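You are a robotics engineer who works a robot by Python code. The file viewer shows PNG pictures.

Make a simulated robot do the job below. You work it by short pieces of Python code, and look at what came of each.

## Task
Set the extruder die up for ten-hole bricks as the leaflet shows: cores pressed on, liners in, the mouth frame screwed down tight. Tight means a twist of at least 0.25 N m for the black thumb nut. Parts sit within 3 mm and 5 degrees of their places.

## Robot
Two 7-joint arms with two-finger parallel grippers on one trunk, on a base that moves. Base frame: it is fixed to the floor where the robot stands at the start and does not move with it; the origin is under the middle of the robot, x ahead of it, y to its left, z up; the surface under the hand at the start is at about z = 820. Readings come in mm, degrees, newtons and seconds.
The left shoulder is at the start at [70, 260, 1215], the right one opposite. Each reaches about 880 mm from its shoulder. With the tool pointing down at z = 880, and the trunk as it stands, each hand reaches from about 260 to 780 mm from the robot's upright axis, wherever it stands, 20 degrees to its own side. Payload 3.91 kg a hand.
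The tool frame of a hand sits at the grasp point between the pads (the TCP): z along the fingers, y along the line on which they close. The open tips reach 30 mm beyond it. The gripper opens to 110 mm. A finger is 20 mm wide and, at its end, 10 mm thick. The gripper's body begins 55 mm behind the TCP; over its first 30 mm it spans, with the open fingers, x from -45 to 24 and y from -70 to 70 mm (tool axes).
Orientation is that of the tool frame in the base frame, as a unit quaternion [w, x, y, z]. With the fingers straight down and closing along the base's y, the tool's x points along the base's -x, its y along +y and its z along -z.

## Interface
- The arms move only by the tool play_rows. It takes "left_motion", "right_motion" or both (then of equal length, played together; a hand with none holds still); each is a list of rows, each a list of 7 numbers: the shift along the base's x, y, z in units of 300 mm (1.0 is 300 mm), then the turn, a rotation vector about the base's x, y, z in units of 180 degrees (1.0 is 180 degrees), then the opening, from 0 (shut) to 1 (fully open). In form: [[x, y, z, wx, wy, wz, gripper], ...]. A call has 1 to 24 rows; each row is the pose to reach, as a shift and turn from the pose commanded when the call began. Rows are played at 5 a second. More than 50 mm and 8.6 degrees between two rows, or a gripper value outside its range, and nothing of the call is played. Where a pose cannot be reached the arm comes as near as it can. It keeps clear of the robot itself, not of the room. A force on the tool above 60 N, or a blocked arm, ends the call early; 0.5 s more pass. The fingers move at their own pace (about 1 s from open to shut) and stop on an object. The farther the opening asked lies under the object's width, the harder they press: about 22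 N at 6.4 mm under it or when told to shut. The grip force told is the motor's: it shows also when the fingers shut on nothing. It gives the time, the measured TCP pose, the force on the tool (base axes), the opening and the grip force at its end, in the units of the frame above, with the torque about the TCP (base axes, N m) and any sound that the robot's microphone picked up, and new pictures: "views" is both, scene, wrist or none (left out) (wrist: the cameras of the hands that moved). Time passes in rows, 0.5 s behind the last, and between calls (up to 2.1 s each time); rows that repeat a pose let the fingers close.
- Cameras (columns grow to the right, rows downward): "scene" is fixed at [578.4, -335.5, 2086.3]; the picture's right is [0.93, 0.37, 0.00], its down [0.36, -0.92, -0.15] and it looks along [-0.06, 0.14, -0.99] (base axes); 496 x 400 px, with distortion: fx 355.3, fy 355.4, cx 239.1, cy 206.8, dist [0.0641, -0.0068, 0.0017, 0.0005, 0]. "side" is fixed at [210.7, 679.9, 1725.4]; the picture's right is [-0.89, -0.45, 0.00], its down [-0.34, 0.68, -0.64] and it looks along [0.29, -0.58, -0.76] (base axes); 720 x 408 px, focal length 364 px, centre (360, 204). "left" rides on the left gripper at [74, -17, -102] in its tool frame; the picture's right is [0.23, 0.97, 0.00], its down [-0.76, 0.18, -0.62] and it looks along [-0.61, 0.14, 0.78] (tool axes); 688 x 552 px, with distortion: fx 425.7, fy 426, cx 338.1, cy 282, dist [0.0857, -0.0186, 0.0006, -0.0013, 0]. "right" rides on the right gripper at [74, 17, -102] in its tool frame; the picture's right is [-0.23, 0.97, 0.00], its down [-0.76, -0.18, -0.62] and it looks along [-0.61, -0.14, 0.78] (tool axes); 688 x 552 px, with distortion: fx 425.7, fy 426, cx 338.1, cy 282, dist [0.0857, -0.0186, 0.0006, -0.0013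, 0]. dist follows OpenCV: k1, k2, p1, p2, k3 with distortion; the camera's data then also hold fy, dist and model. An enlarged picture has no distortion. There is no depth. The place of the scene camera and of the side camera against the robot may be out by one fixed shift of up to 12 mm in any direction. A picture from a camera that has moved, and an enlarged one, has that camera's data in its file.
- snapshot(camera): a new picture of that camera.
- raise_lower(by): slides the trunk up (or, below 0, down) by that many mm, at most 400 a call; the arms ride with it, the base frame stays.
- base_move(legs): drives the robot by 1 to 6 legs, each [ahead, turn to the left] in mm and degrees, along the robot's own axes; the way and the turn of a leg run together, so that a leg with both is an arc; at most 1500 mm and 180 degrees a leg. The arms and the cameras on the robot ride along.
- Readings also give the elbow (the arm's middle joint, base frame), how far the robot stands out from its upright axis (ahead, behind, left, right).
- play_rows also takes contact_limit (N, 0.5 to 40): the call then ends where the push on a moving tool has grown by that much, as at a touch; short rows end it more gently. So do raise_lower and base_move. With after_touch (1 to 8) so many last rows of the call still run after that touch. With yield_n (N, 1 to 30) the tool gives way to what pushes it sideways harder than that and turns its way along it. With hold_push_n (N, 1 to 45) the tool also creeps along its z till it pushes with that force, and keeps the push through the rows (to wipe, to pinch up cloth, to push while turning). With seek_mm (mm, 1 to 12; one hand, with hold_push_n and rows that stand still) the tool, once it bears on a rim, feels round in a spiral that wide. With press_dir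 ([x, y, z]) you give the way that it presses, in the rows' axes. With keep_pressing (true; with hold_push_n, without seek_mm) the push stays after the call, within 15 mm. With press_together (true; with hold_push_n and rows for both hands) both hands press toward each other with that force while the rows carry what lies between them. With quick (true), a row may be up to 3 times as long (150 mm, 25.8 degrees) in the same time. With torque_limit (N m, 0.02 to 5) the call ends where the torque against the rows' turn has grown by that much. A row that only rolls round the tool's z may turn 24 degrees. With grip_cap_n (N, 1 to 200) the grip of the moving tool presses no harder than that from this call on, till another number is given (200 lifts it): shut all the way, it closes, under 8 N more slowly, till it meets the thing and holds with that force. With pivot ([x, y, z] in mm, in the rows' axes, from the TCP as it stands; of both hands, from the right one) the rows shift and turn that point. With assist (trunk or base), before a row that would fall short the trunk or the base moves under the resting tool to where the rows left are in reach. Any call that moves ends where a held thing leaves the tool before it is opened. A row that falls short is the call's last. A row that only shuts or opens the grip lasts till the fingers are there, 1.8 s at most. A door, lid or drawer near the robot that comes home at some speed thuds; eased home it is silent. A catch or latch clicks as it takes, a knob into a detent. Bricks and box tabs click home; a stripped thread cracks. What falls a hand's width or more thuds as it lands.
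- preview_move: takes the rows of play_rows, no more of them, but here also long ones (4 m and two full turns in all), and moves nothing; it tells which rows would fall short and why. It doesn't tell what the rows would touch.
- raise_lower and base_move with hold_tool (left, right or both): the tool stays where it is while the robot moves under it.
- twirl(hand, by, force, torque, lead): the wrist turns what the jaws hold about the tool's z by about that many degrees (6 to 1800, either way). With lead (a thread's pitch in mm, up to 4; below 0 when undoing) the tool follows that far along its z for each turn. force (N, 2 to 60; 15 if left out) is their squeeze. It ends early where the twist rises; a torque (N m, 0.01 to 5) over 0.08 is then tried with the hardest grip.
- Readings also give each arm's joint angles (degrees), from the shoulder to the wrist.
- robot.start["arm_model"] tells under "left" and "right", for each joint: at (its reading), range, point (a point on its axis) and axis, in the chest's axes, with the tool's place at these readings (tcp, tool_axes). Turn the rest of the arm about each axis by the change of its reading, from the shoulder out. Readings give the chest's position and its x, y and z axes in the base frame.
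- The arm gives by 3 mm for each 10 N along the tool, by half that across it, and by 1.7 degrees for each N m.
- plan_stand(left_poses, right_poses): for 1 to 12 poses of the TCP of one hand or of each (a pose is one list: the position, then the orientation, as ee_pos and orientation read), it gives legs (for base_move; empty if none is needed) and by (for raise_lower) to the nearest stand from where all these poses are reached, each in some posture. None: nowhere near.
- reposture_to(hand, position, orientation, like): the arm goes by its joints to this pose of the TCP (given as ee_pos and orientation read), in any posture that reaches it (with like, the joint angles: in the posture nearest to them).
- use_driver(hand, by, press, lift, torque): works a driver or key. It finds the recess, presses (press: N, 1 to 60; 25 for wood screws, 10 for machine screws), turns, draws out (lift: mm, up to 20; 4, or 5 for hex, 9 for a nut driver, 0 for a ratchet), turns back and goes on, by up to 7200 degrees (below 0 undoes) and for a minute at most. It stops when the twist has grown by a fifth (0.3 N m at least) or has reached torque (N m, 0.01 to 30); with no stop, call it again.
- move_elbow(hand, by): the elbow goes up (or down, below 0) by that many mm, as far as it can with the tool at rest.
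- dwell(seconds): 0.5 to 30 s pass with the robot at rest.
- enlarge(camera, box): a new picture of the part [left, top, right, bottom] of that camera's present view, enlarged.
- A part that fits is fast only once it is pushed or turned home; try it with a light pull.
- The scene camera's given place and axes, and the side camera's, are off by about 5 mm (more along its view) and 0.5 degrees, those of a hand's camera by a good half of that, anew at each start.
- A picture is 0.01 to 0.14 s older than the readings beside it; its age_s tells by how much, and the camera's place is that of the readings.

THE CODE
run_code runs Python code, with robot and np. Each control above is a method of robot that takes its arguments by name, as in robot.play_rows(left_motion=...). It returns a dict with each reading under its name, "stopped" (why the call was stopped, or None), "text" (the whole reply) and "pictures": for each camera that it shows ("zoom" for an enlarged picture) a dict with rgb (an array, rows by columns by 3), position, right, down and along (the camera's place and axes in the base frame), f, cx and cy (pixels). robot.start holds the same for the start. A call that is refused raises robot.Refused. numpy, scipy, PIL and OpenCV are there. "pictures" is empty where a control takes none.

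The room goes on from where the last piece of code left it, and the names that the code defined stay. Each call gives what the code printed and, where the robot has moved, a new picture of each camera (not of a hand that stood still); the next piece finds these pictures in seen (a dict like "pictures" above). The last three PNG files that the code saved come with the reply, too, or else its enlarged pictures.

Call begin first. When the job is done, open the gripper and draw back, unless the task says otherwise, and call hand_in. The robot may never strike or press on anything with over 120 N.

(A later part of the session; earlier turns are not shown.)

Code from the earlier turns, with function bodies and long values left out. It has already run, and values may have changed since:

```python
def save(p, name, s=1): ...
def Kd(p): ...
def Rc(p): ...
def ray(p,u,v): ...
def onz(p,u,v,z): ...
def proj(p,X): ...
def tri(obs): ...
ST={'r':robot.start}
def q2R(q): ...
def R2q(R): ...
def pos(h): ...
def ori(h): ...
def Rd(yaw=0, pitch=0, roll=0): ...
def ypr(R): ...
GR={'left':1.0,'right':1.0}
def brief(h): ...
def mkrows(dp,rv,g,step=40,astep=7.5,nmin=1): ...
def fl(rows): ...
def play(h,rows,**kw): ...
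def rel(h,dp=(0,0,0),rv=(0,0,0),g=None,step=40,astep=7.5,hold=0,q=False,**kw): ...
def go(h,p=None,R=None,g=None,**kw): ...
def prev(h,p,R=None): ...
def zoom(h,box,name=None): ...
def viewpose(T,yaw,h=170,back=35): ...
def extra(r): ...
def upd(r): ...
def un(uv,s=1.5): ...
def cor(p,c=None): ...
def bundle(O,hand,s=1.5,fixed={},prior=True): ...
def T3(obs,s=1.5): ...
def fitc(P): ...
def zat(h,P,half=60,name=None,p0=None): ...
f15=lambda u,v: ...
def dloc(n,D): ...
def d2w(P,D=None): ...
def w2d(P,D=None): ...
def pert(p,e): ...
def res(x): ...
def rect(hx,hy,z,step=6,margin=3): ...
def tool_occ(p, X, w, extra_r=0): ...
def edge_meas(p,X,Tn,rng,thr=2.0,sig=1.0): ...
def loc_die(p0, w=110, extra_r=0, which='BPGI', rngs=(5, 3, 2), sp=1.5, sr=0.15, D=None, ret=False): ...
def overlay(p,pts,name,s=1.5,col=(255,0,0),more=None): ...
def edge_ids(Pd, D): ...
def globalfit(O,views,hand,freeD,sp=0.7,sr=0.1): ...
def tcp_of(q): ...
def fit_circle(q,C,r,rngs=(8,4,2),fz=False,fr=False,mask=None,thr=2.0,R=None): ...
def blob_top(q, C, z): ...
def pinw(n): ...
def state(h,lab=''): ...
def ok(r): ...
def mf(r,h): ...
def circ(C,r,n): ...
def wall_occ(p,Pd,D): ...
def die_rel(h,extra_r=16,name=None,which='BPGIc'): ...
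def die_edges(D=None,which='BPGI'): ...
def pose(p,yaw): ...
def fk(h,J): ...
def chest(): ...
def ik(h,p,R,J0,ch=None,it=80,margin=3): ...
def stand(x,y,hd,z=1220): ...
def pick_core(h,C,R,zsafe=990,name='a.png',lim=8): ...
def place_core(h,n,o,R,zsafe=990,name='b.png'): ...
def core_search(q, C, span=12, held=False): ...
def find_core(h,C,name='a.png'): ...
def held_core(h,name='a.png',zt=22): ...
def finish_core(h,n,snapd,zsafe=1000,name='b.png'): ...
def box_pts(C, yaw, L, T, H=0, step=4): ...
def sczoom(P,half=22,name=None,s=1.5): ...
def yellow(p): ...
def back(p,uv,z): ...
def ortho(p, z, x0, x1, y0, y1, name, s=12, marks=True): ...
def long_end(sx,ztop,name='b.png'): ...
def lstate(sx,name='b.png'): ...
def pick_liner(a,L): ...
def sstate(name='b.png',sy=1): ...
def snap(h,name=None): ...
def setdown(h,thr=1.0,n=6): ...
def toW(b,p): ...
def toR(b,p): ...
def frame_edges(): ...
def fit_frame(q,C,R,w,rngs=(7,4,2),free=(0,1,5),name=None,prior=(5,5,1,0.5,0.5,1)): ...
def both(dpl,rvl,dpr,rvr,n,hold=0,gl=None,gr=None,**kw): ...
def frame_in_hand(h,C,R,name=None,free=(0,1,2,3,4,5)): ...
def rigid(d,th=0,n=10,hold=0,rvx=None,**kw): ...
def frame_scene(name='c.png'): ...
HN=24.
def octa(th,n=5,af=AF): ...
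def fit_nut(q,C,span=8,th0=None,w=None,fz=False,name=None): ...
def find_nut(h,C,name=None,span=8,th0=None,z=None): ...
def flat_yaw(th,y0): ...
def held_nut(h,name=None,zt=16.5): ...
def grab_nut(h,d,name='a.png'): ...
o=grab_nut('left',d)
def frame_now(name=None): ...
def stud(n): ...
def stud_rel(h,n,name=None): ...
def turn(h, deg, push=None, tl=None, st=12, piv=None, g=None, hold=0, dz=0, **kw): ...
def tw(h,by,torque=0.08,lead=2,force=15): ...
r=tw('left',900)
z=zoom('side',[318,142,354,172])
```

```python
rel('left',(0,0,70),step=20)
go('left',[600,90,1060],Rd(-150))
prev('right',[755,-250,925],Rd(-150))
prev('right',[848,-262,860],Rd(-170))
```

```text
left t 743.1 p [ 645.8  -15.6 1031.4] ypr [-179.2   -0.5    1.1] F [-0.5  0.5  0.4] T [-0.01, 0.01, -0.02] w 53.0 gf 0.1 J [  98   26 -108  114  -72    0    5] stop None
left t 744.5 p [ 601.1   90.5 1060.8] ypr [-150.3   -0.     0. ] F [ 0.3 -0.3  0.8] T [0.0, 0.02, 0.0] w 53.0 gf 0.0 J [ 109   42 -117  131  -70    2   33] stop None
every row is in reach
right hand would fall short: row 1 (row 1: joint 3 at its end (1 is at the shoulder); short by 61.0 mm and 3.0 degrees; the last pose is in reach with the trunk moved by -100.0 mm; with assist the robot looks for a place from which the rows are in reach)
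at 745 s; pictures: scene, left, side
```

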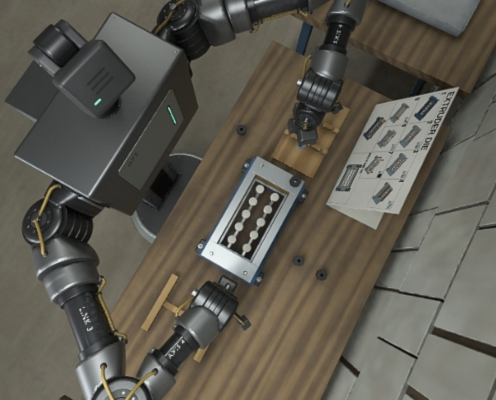

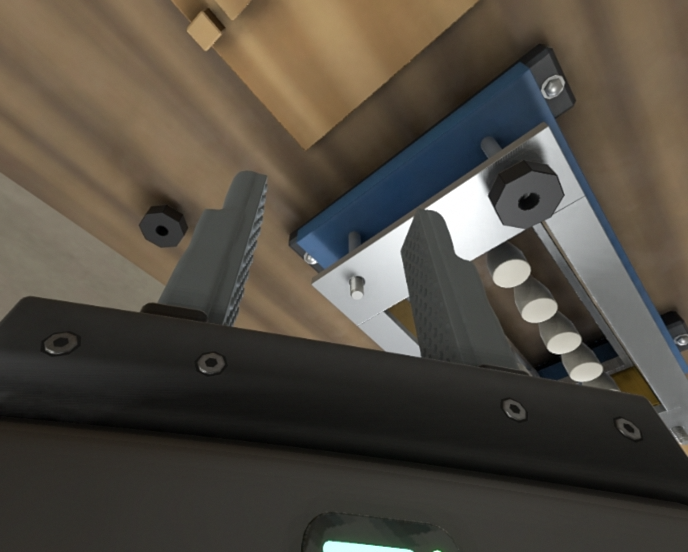

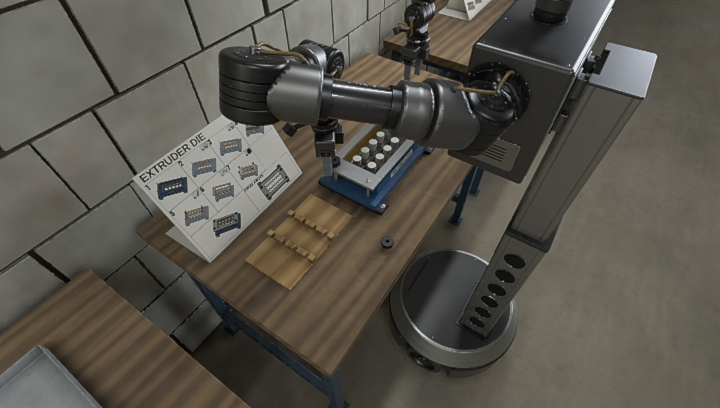

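```python
h='right'
ok(go(h,[760,-250,1010],Rd(-150),g=0.47))
ok(go(h,np.array([760,-246,925])-Rd(-150).apply([-10,0,0])*1,Rd(-150)))
C,th,d=find_nut(h,(760,-246),'a.png',span=12)
```

```text
right t 746.6 p [ 758.2 -251.1 1011.3] ypr [-150.     0.2   -0.3] F [-0.2 -0.1  0. ] T [-0.02, 0.0, 0.02] w 51.7 gf 0.0 J [  98   -6 -124   60  -63   24  -59] stop None
right t 747.8 p [ 770.5 -241.3  924.2] ypr [-150.    -0.2    0.3] F [ 0.7 -0.5 -0.4] T [0.04, 0.03, 0.0] w 51.7 gf 0.1 J [  87  -12 -131   44  -58   26  -63] stop None
nut [ 760.3 -243.9  842.5] flat 2.0 (40, 40, np.float64(1.09)) rel [-10.9  -3.5 -81.2]
at 748 s; pictures: scene, right, side, a.png
```

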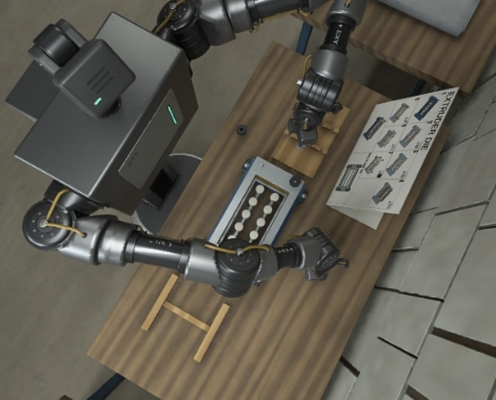

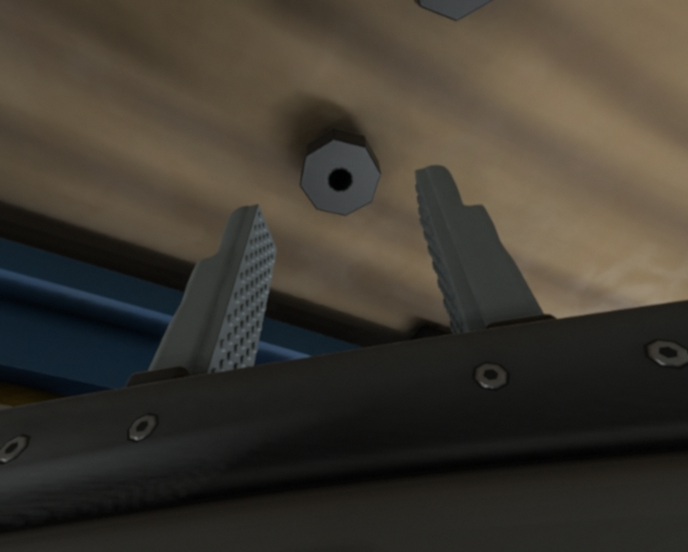

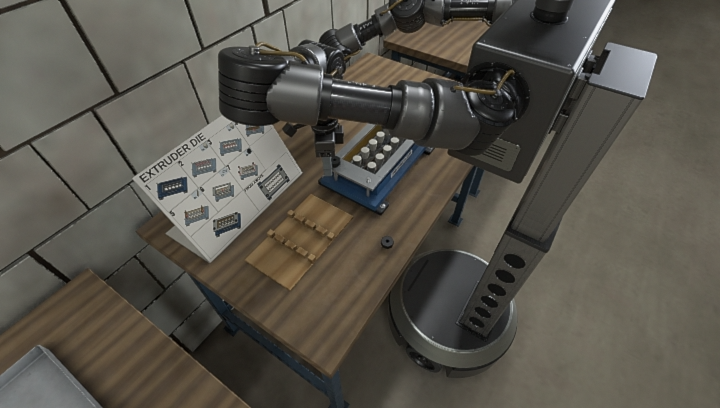

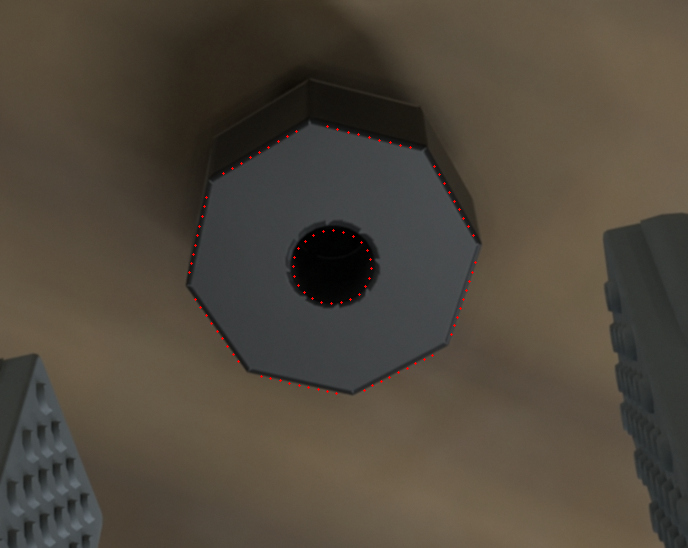

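```python
r=upd(robot.raise_lower(by=-110,hold_tool='both')); print(r['stopped'],r['chest position']); brief('left'); brief('right')
y=flat_yaw(th,-150); print(y)
ok(go(h,C+[0,0,42],Rd(y),step=15))
C,th,d=find_nut(h,C,'a.png',span=5,th0=th)
```

```text
None [156.8, -128.1, 1213.2]
left t 750.0 p [ 600.1   91.5 1060.9] ypr [-150.3   -0.1    0.1] F [-0.7  0.5 -0.3] T [0.0, 0.01, -0.03] w 53.0 gf 0.0 J [ 124   43 -112  132  -75   20   34] stop None
right t 750.0 p [ 770.5 -241.4  924.5] ypr [-150.    -0.3    0.3] F [ 0.1  0.4 -0.6] T [-0.03, 0.03, -0.01] w 51.7 gf 0.1 J [  99   -8 -122   54  -67   26  -62] stop None
-132.98868078241867
right t 751.0 p [ 760.1 -243.7  884.3] ypr [-133.     0.3    0. ] F [-0.5 -0.7  0. ] T [0.02, 0.0, 0.0] w 51.7 gf 0.0 J [  96   -8 -126   57  -61   25  -76] stop None
nut [ 760.7 -244.7  842.5] flat 2.6 (40, 40, np.float64(1.03)) rel [ -0.5  -0.7 -41.5]
at 751 s; pictures: scene, right, side, a.png
```

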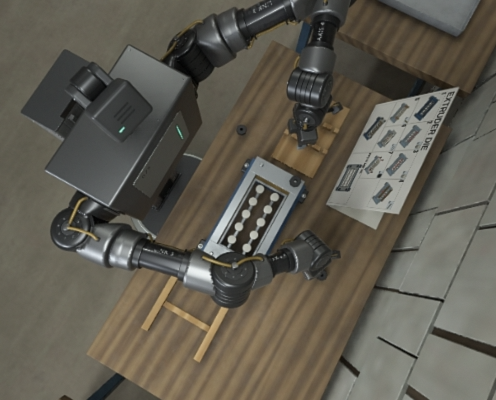

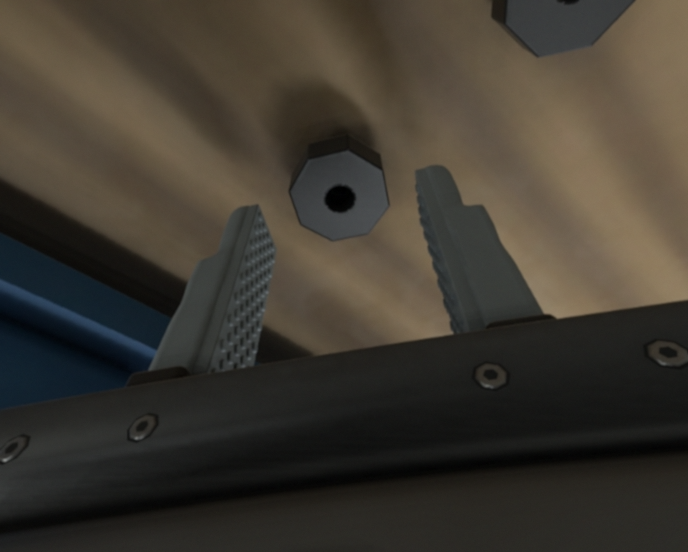

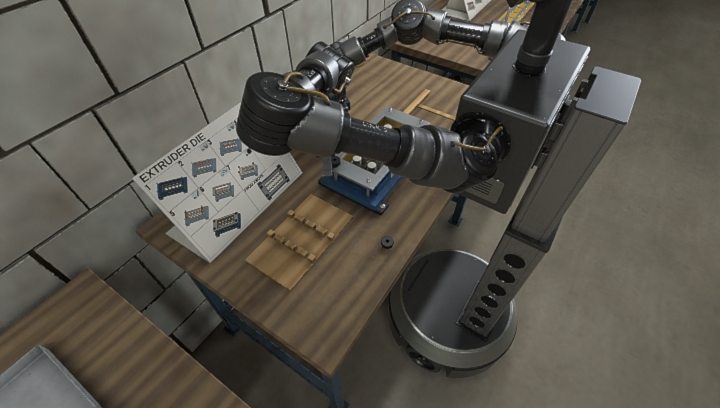

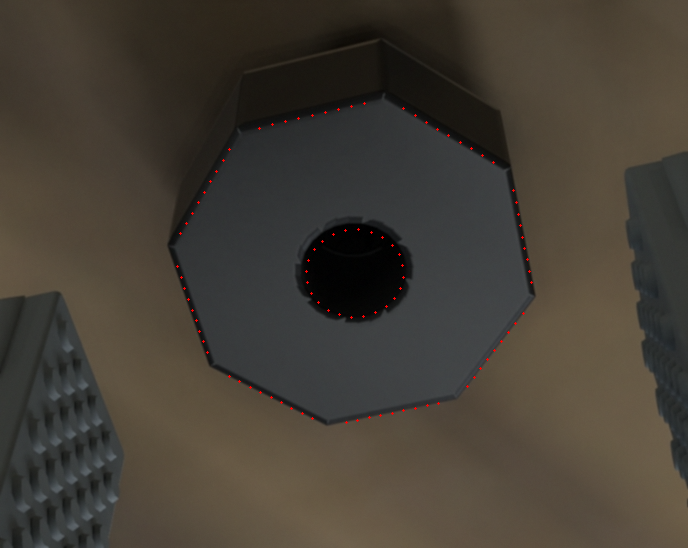

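```python
o2=grab_nut(h,d)
rel(h,(0,0,115),step=30)
for zc in (1213,1322,1400):
    for n in ('nr','fr'):
        for yw in (-40,-180,-320):
            J,e,m=ik('right',stud(n)+[0,0,35],Rd(yw),np.array([106,35,-117,124,-68,2,(-187-yw)*1.0*-1*-1 if 0 else np.clip(-5-(yw+187),-170,170)]),ch=stand(156.3,-128.2,-7.4,zc))
            print(zc,n,yw,np.round(J),round(e,1),round(m))
```

```text
width 34.6
right t 754.7 p [ 761.6 -243.3  896.3] ypr [-133.1    0.4   -0. ] F [ 0.5  0.1 -0.9] T [-0.01, -0.02, -0.02] w 34.6 gf 21.6 J [  97   -8 -126   57  -62   25  -75] stop None
held nut [-1.37, 0.35, 16.51] (30, 30, np.float64(1.1)) hole [-1.35, 0.49, 16.51] 5.72 (48, 60)
right t 756.1 p [ 761.3 -242.8 1009.1] ypr [-133.     0.4   -0.2] F [-0.6 -0.2  0.4] T [-0.04, 0.05, -0.01] w 34.6 gf 21.5 J [ 109   -7 -122   61  -69   33  -76] stop None
1213 nr -40 [ 118.   17. -123.  142.  -55.   -0. -121.] 0.0 2
1213 nr -180 [ 118.   17. -123.  142.  -55.   -0.   19.] 0.0 2
1213 nr -320 [ 119.   16. -124.  142.  -53.   -0.  159.] 0.0 2
1213 fr -40 [ 114.   20. -122.  115.  -59.   11. -146.] 0.0 25
1213 fr -180 [ 114.   20. -122.  115.  -59.   11.   -6.] 0.0 25
1213 fr -320 [ 114.   20. -122.  115.  -59.   11.  134.] 0.0 25
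1322 nr -40 [  97.   17. -124.  134.  -61.  -16. -127.] 0.0 10
1322 nr -180 [  97.   17. -124.  134.  -61.  -16.   13.] 0.0 10
1322 nr -320 [  98.   17. -124.  134.  -61.  -16.  153.] 0.0 10
1322 fr -40 [  98.   19. -123.  109.  -59.   -2. -151.] 0.0 21
1322 fr -180 [  98.   19. -122.  109.  -59.   -2.  -11.] 0.0 25
1322 fr -320 [  98.   19. -122.  109.  -59.   -2.  129.] 0.0 25
1400 nr -40 [  84.   18. -124.  124.  -62.  -24. -136.] 0.0 20
1400 nr -180 [  84.   18. -124.  124.  -62.  -24.    4.] 0.0 20
1400 nr -320 [  84.   18. -124.  124.  -62.  -24.  144.] 0.0 20
1400 fr -40 [  89.   18. -125.  101.  -55.   -7. -156.] 0.0 16
1400 fr -180 [  87.   19. -121.  100.  -59.   -9.  -18.] 0.0 25
1400 fr -320 [  87.   19. -121.  100.  -59.   -9.  122.] 0.0 25
at 756 s; pictures: scene, right, side, a.png
```

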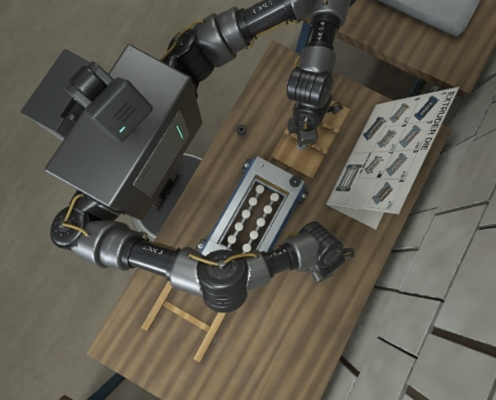

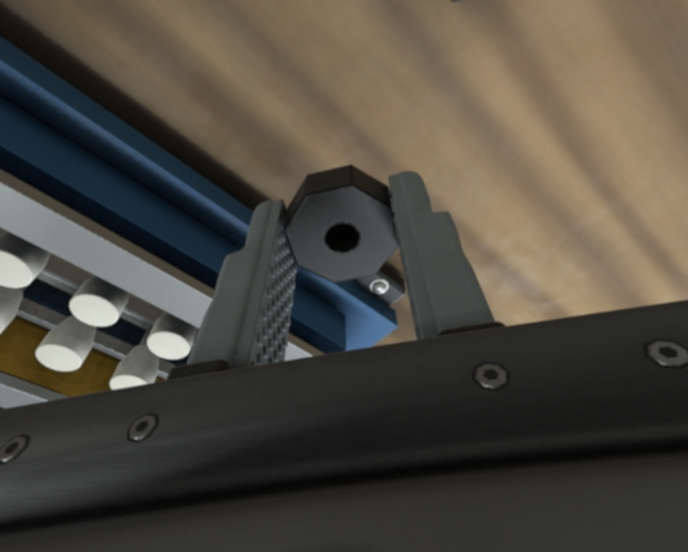

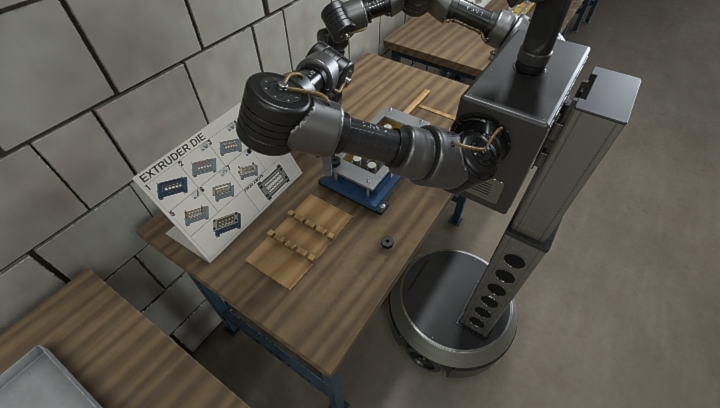

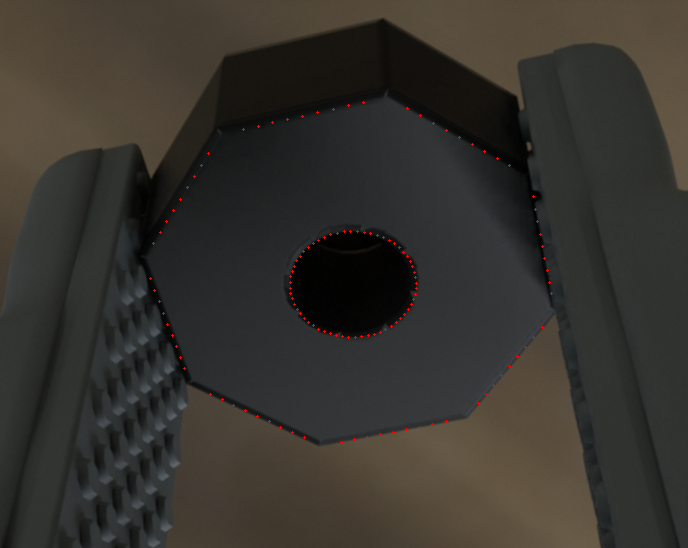

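```python
def over_stud(h,n,o,yw=-40,up=12,name='a.png'):
    R=Rd(yw); T=stud(n)-R.apply(o+np.array([0,0,HN]))
    ok(go(h,[T[0],T[1],max(1010,pos(h)[2])],R,q=True))
    ok(go(h,T+[0,0,up],R,step=15,hold=1,q=True))
    for k in range(3):
        d,q=stud_rel(h,n,name); e=d-ori(h).apply(o+np.array([0,0,HN])); print('  stud - foot',e)
        if np.hypot(*e[:2])<0.7: break
        rel(h,[e[0],e[1],0],hold=2,q=True)
    brief(h); return e
e=over_stud('right','fr',o2)
```

```text
stud-tcp [  2.7   0.2 -53.2] (69, 73) shift [ 1.   0.3 -1.2]
  stud - foot [  1.4   0.6 -12.7]
  stud-tcp [  0.7   0.  -52.9] (72, 75) shift [ 0.5  0.2 -1.7]
  stud - foot [ -0.6   0.4 -12.4]
  stud-tcp [  1.8  -0.8 -52.7] (73, 72) shift [ 0.1  0.6 -1.2]
  stud - foot [  0.4  -0.4 -12.2]
right t 761.6 p [ 601.7 -348.7  989.3] ypr [-40.1  -0.1   0.2] F [-0.3  0.7 -0.7] T [-0.05, 0.0, -0.01] w 34.6 gf 21.7 J [ 121   17 -128  116  -52   15 -144] stop None
at 762 s; pictures: scene, right, side, a.png
```

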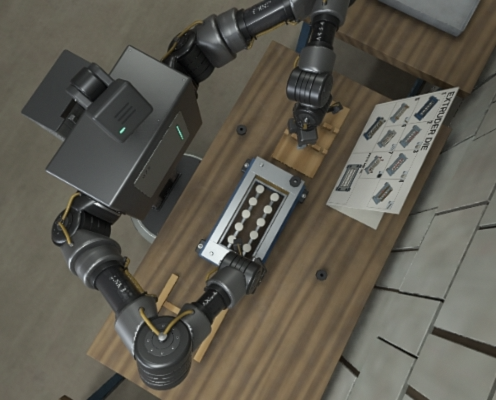

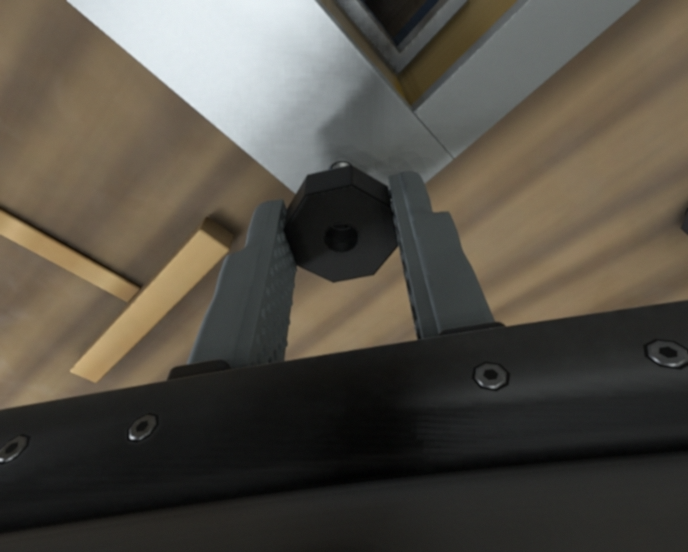

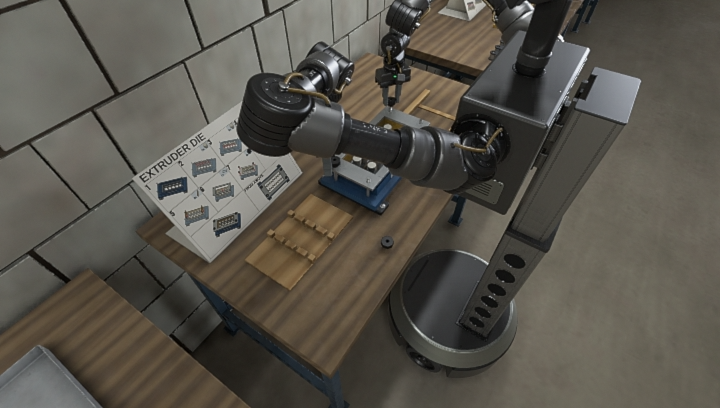

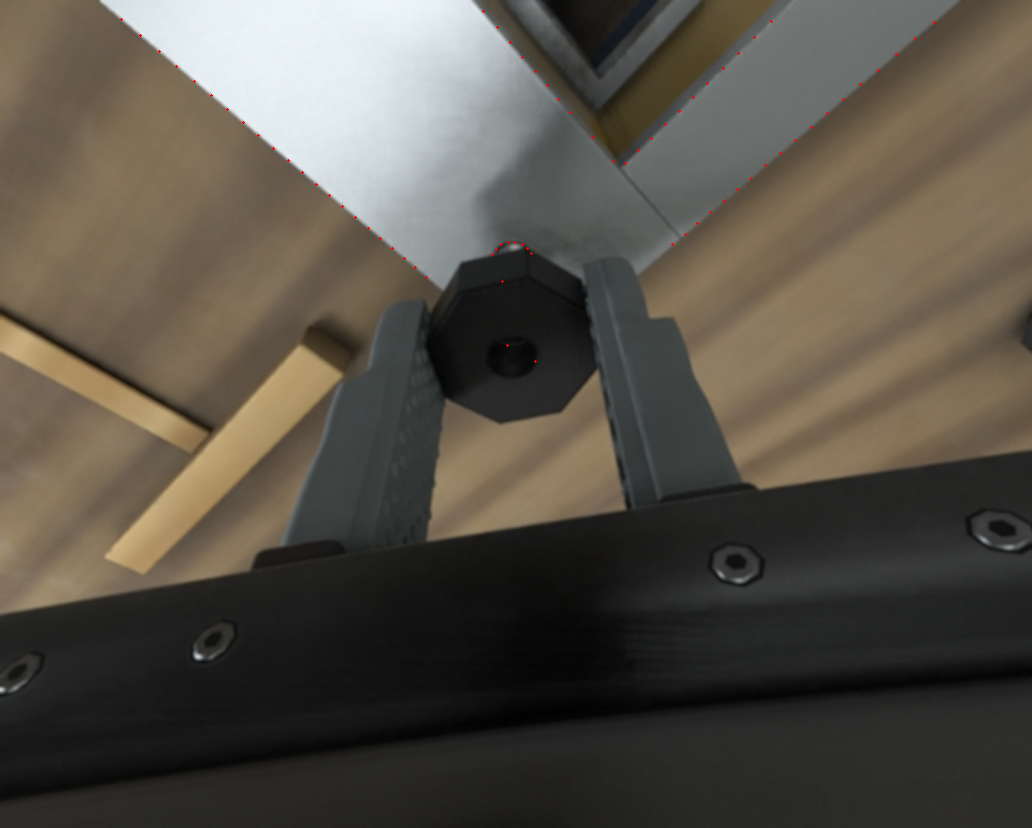

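```python
r=rel('right',(0,0,-21),step=1.5,contact_limit=3)
d,q=stud_rel('right','fr','a.png'); print(d-ori('right').apply(o2+np.array([0,0,HN])))
```

```text
! stopped in row 14 (right hand): the force on the tool changed by as much as was asked; the commanded pose now lies on the row's line, as far along as the tool got
right t 765.0 p [ 603.1 -348.5  969.3] ypr [-40.1  -0.1   0.1] F [-0.4 -0.6  0.5] T [-0.04, 0.0, -0.02] w 34.4 gf 22.3 J [ 116   18 -126  116  -55   12 -144] stop stopped in row 14 (right hand): the force on the tool changed by as much as was asked; the commanded pose now lies on the row's line, as far along as the tool got
  stud-tcp [  1.   -0.1 -33.4] (66, 65) shift [ 0.3  2.1 -1.5]
[-0.3  0.3  7.1]
at 765 s; pictures: scene, right, side, a.png
```

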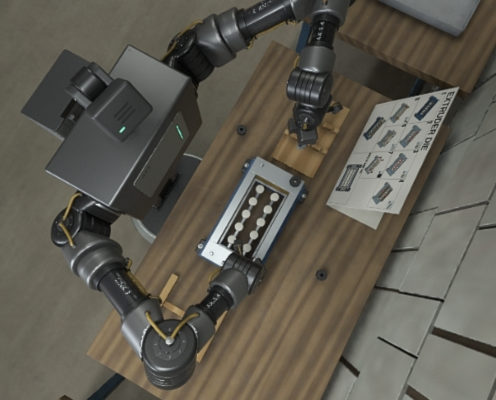

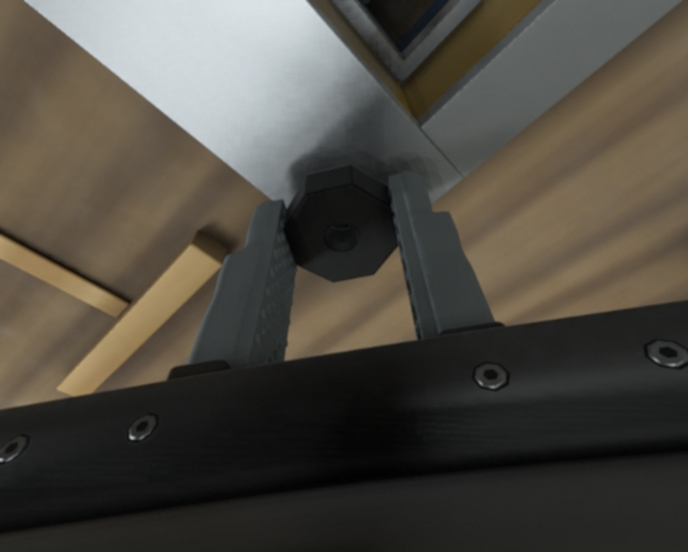

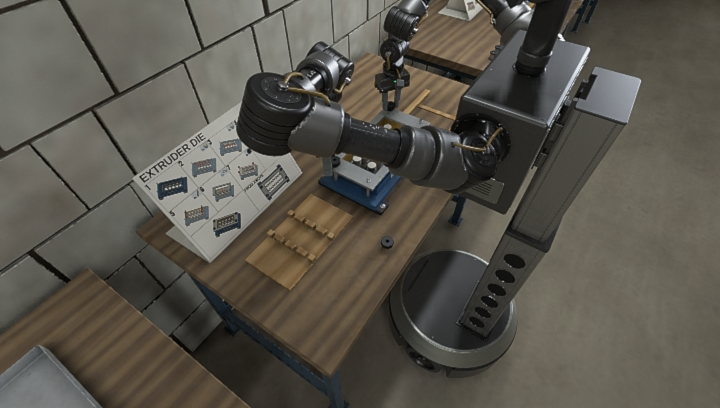

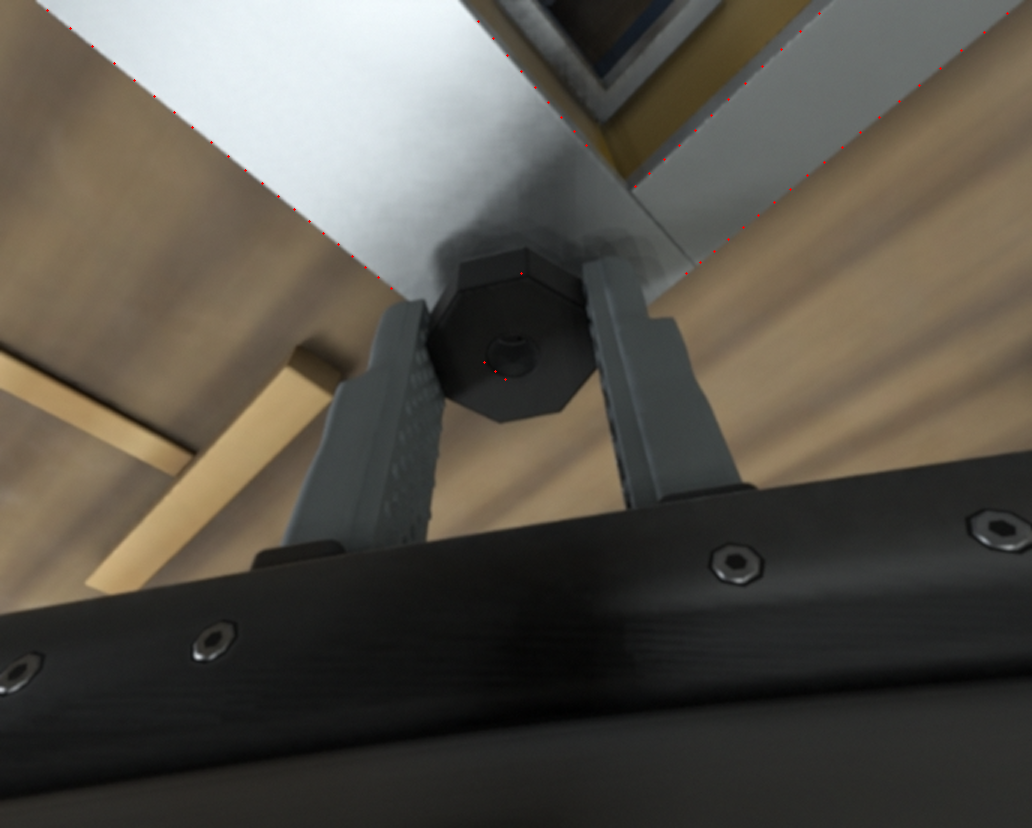

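```python
def start_thread(h,o,a=(170,115)):
    r=play(h,[[0,0,0,0,0,0,0.0]]*4,hold_push_n=4); brief(h)
    for x in a:
        ok(turn(h,x,push=4,tl=0.15,st=8.5,piv=ori(h).apply([o[0],o[1],0])))
    r=rel(h,(0,0,3.5),step=1,contact_limit=7,hold=2); f=mf(r,h); print('pull',f)
    return f
f=start_thread('right',o2)
```

```text
right t 766.0 p [ 603.1 -348.5  969.3] ypr [-40.1  -0.1   0.1] F [-0.2 -0.1  3. ] T [0.0, -0.01, 0.01] w 34.4 gf 21.6 J [ 116   18 -126  115  -55   12 -144] stop None
right t 770.5 p [ 603.3 -349.5  967.8] ypr [150.2   0.1   0.3] F [-3.  -1.   3.7] T [0.04, 0.0, 0.05] w 34.4 gf 21.8 J [ 107   22 -111  114  -71    9   22] stop None
  heard None meanF None
right t 773.8 p [ 601.5 -350.6  968.2] ypr [35.  -0.1  0. ] F [-0.6  1.3  2.7] T [-0.05, 0.01, 0.07] w 34.4 gf 22.1 J [ 100   24 -101  114  -80    6  136] stop None
  heard None meanF None
   ! stopped in row 5 (right hand): the force on the tool changed by as much as was asked; the commanded pose now lies on the row's line, as far along as the tool got
right t 775.4 p [ 601.5 -350.6  968.2] ypr [34.9 -0.  -0.1] F [-0.9  0.6 -0.3] T [0.04, 0.01, 0.03] w 34.4 gf 22.0 J [ 104   24 -107  114  -75    8  137] stop stopped in row 5 (right hand): the force on the tool changed by as much as was asked; the commanded pose now lies on the row's line, as far along as the tool got
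pull [-0.9  0.6 -0.3]
at 775 s; pictures: scene, right, side
```

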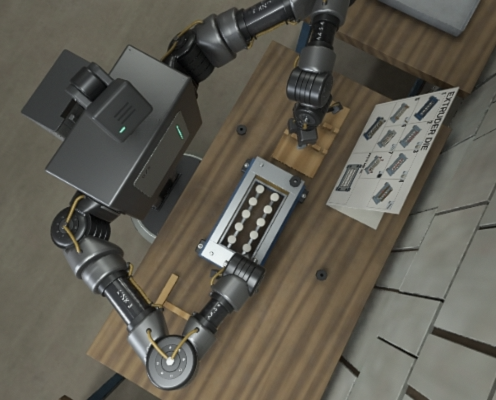

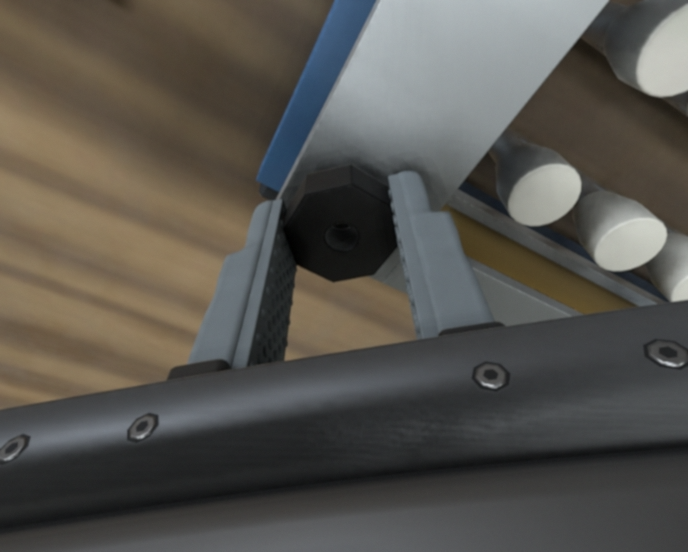

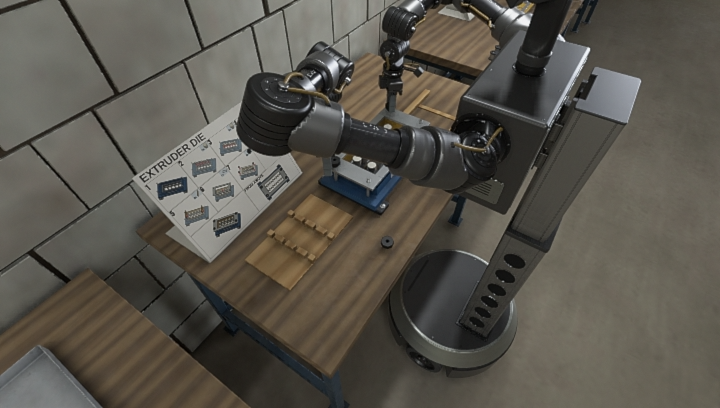

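```python
def recentre(h,o):
    rel(h,g=0.44,hold=2,q=True)
    rel(h,ori(h).apply([o[0]+0.2,0,0]),hold=2)
recentre('right',o2)
r=tw('right',1400)
```

```text
right t 777.0 p [ 603.6 -348.5  968.5] ypr [35.  -0.1  0. ] F [ 0.1 -0.5 -1.2] T [0.0, -0.01, -0.03] w 48.7 gf 0.0 J [ 106   23 -109  114  -73    8  137] stop None
   ! fingers rolled: 910.0
   ! strokes: 6
fingers rolled: 910.0
strokes: 6
right t 838.3 p [ 602.  -349.2  963.1] ypr [24.5  0.3 -0.1] F [ 0.   0.5 -0.1] T [0.0, 0.02, -0.02] w 53.4 gf 0.2 J [ 97  25 -97 113 -84   4 147] stop None
at 838 s; pictures: scene, right, side
```

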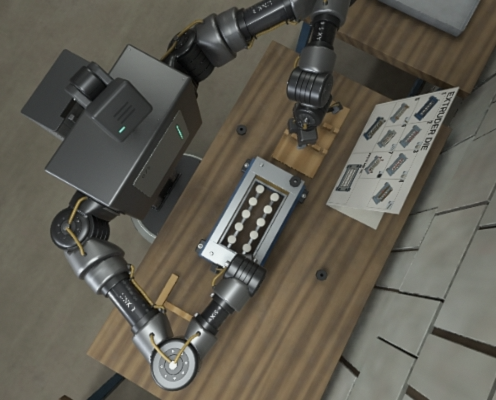

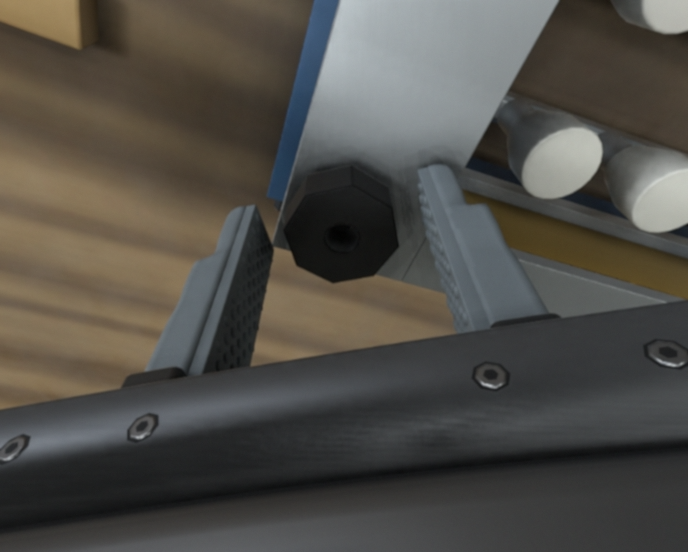

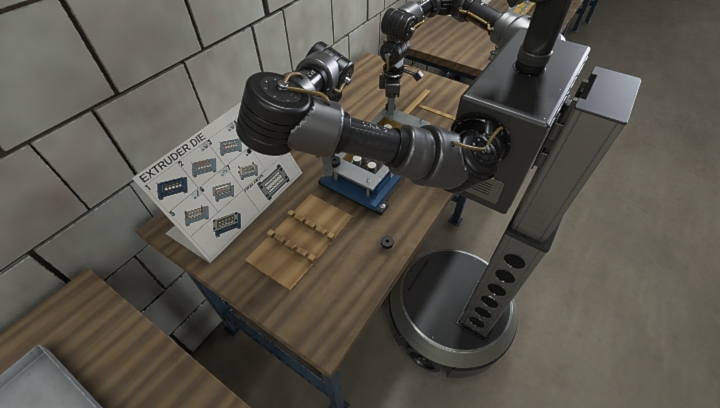

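```python
r=tw('right',700,lead=1.5)
```

```text
! fingers rolled: 223.0
   ! strokes: 4
   ! stopped: the twist at the wrist rose to the torque asked for
fingers rolled: 223.0
strokes: 4
stopped: the twist at the wrist rose to the torque asked for
right t 872.1 p [ 603.  -348.4  960.2] ypr [-149.9   -0.3    0.3] F [ 0.  -0.3  0. ] T [0.0, -0.03, 0.01] w 53.0 gf 0.0 J [ 98  24 -98 113 -82   4 -39] stop the twist at the wrist rose to the torque asked for
at 872 s; pictures: scene, right, side
```

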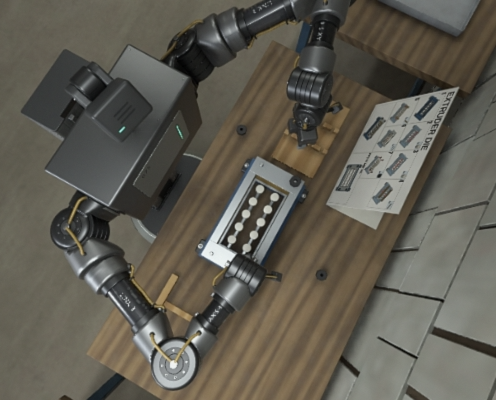

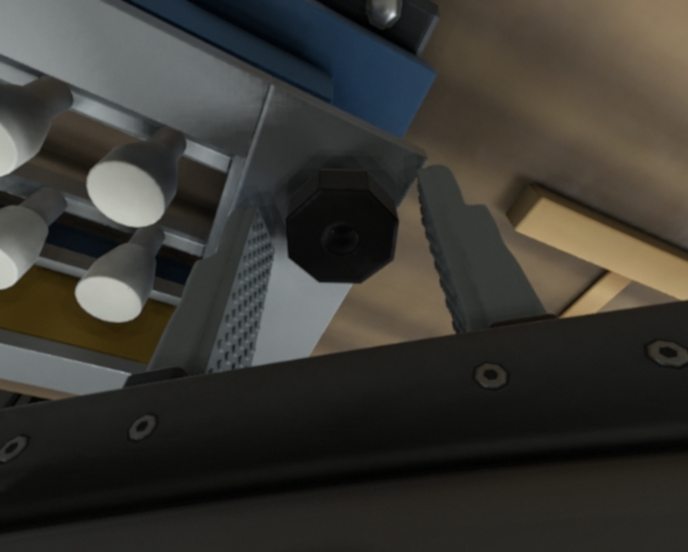

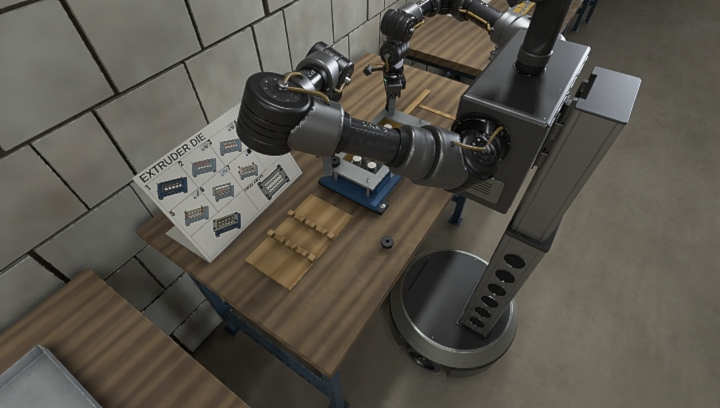

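```python
rel('right',(0,0,60),step=20)
for zc in (1213,1170,1130):
    for p_ in ([848,-262,859],[852,-262,930],[800,-280,1010]):
        J,e,m=ik('right',p_,Rd(-150),np.array([99,-8,-122,54,-67,26,-62]),ch=stand(156.3,-128.2,-7.4,zc)); print(zc,p_,np.round(J),round(e,1),round(m))
prev('right',[848,-262,859],Rd(-150)); prev('right',[850,-262,920],Rd(-150))
```

```text
right t 873.2 p [ 602.7 -347.  1020.3] ypr [-149.9   -0.3    0.3] F [0.6 0.6 0.4] T [-0.03, 0.02, 0.01] w 53.0 gf 0.0 J [ 111   24 -106  115  -75   14  -37] stop None
1213 [848, -262, 859] [  86.  -18. -147.   22.  -50.   46.  -66.] 18.6 0
1213 [852, -262, 930] [  94.  -18. -147.   25.  -54.   51.  -67.] 15.7 0
1213 [800, -280, 1010] [ 107.   -9. -133.   47.  -66.   43.  -69.] 0.0 14
1170 [848, -262, 859] [  91.  -18. -147.   24.  -53.   49.  -67.] 15.0 0
1170 [852, -262, 930] [  99.  -17. -147.   27.  -56.   54.  -67.] 14.8 0
1170 [800, -280, 1010] [ 112.  -10. -136.   47.  -66.   49.  -69.] 0.0 11
1130 [848, -262, 859] [  95.  -18. -147.   26.  -55.   52.  -67.] 13.1 0
1130 [852, -262, 930] [ 103.  -17. -147.   29.  -57.   56.  -67.] 15.5 0
1130 [800, -280, 1010] [ 116.  -12. -141.   46.  -65.   57.  -69.] 0.0 6
right hand would fall short: row 1 (row 1: joint 3 at its end (1 is at the shoulder); short by 35.0 mm and 0.0 degrees; another posture of the arm reaches the last pose; with assist the robot looks for a place from which the rows are in reach)
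right hand would fall short: row 1 (row 1: joint 3 at its end (1 is at the shoulder); short by 28.0 mm and 0.0 degrees; another posture of the arm reaches the last pose; with assist the robot looks for a place from which the rows are in reach)
at 873 s; pictures: scene, right, side
```

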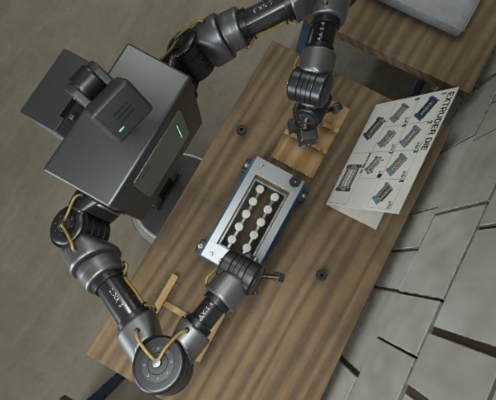

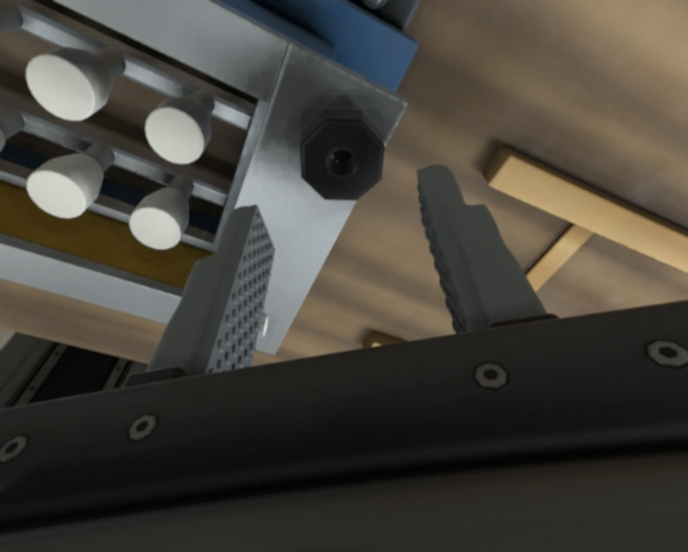

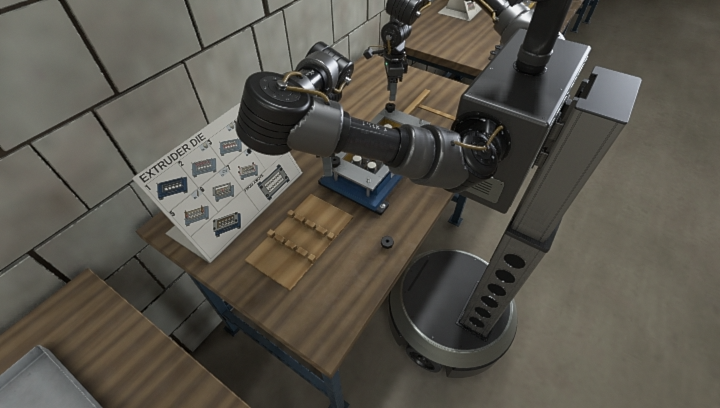

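```python
JL=np.array(ST['r']['left_joint angles']); JR=np.array(ST['r']['right_joint angles'])
for hd in (12.6,22.6,30):
    for zc in (1213,1320,1420):
        ch=stand(156.3,-128.2,hd,zc); out=[]
        for h_,p_,J0 in (('right',[848,-262,859],JR),('right',[850,-262,1010],JR),('left',[403,120,859],JL),('left',[403,120,930],JL),('left',[450,120,1010],JL)):
            J,e,m=ik(h_,p_,Rd(-150+hd),J0,ch=ch); out.append((h_[0],int(J[3]),round(e,1),round(m)))
        print(hd,zc,out)
```

```text
12.6 1213 [('r', 59, np.float64(0.0), 22), ('r', 66, np.float64(0.0), 17), ('l', 143, np.float64(0.0), 0), ('l', 143, np.float64(18.9), 0), ('l', 143, np.float64(0.1), 0)]
12.6 1320 [('r', 39, np.float64(0.0), 25), ('r', 62, np.float64(0.0), 20), ('l', 128, np.float64(0.0), 16), ('l', 139, np.float64(0.0), 5), ('l', 139, np.float64(0.0), 4)]
12.6 1420 [('r', 14, np.float64(6.5), 0), ('r', 50, np.float64(0.0), 24), ('l', 109, np.float64(0.0), 25), ('l', 122, np.float64(0.0), 21), ('l', 128, np.float64(0.0), 16)]
22.6 1213 [('r', 75, np.float64(0.0), 23), ('r', 81, np.float64(0.0), 15), ('l', 135, np.float64(0.0), 9), ('l', 141, np.float64(0.0), 3), ('l', 134, np.float64(0.0), 9)]
22.6 1320 [('r', 60, np.float64(0.0), 25), ('r', 78, np.float64(0.0), 20), ('l', 120, np.float64(0.0), 22), ('l', 130, np.float64(0.0), 13), ('l', 130, np.float64(0.0), 14)]
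22.6 1420 [('r', 32, np.float64(0.0), 29), ('r', 68, np.float64(0.0), 25), ('l', 103, np.float64(0.0), 25), ('l', 115, np.float64(0.0), 23), ('l', 119, np.float64(0.0), 23)]
30 1213 [('r', 84, np.float64(0.0), 22), ('r', 89, np.float64(0.0), 12), ('l', 128, np.float64(0.0), 15), ('l', 134, np.float64(0.0), 9), ('l', 127, np.float64(0.0), 17)]
30 1320 [('r', 71, np.float64(0.0), 26), ('r', 86, np.float64(0.0), 19), ('l', 114, np.float64(0.0), 23), ('l', 124, np.float64(0.0), 19), ('l', 122, np.float64(0.0), 21)]
30 1420 [('r', 52, np.float64(0.0), 35), ('r', 78, np.float64(0.0), 25), ('l', 97, np.float64(0.0), 25), ('l', 110, np.float64(0.0), 23), ('l', 113, np.float64(0.0), 24)]
at 873 s; pictures: none, as the robot has not moved
```

```python
r=upd(robot.raise_lower(by=107)); print(r['stopped'],r['chest position'])
r=upd(robot.base_move(legs=[[0,30]])); print(r['stopped'],r['robot x, y, heading']); brief('left'); brief('right')
```

```text
None [159.5, -129.8, 1319.9]
None [154.3, -128.4, 21.8]
left t 877.2 p [ 438.3  278.7 1169.3] ypr [-121.1   -0.1    0.1] F [ 0.7 -0.2  0.2] T [0.05, 0.03, -0.02] w 53.0 gf 0.1 J [ 124   43 -112  132  -75   20   34] stop None
right t 877.2 p [ 653.6 -103.5 1127.3] ypr [-120.7   -0.3    0.3] F [ 0.   0.5 -1.2] T [0.0, 0.03, 0.0] w 53.0 gf 0.1 J [ 112   24 -106  115  -75   14  -37] stop None
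at 877 s; pictures: scene, right, left, side
```

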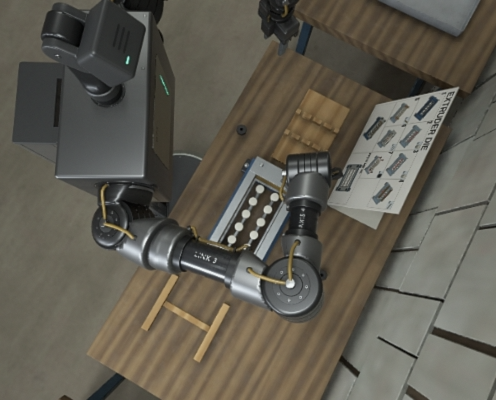

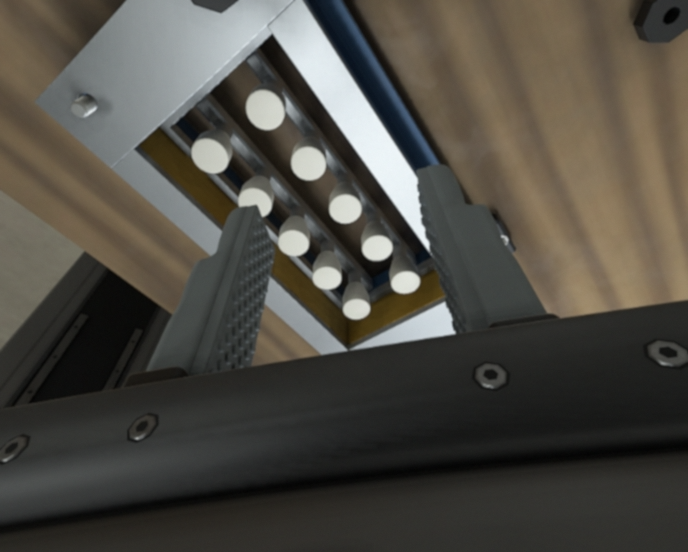

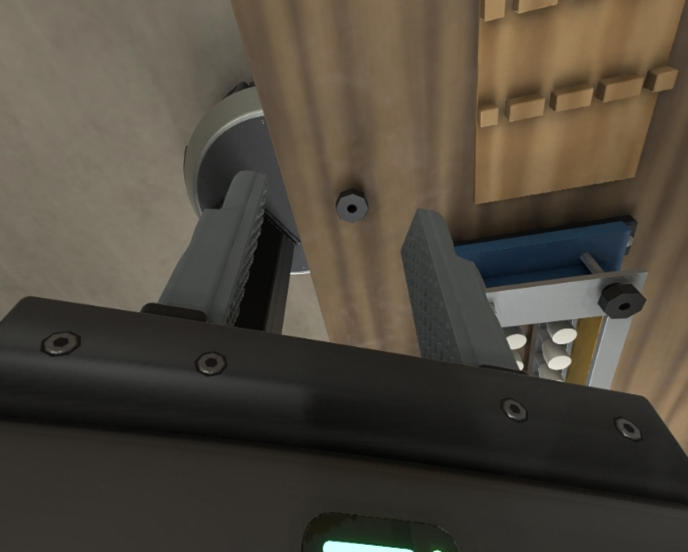

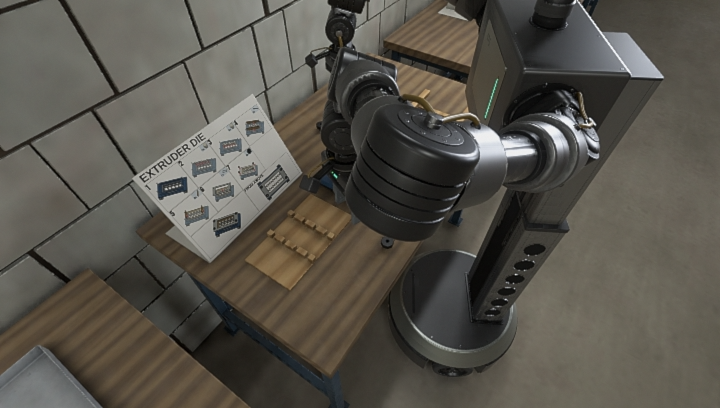

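```python
h='right'
ok(go(h,[800,-262,1080],Rd(-110),g=0.47,q=True))
ok(go(h,[848,-262,1000],Rd(-110),q=True))
ok(go(h,np.array([848,-262,925])+Rd(-110).apply([10,0,0]),Rd(-110)))
C,th,d=find_nut(h,(848,-262),'a.png',span=14)
y=flat_yaw(th,-110); print(y)
ok(go(h,C+[0,0,42],Rd(y),step=15,hold=1))
C,th,d=find_nut(h,C,'a.png',span=5,th0=th)
```

```text
right t 881.2 p [ 849.3 -251.8  926. ] ypr [-109.8   -0.     0. ] F [0.1 0.1 0.3] T [0.03, -0.02, 0.01] w 52.0 gf 0.0 J [  91   32 -125   70  -58   12  -98] stop None
nut [ 846.6 -260.7  842.5] flat 43.7 (39, 39, np.float64(1.01)) rel [ -3.1  -8.6 -82.7]
-91.3005862349541
right t 882.3 p [ 848.7 -260.8  883.4] ypr [-91.5   0.1   0.1] F [-0.2  0.7  0.4] T [0.03, 0.03, 0.01] w 52.0 gf 0.1 J [  87   31 -128   66  -52   12 -117] stop None
nut [ 846.8 -260.5  842.5] flat 43.7 (40, 40, np.float64(1.08)) rel [ -2.1   0.3 -41.1]
at 882 s; pictures: scene, right, side, a.png
```

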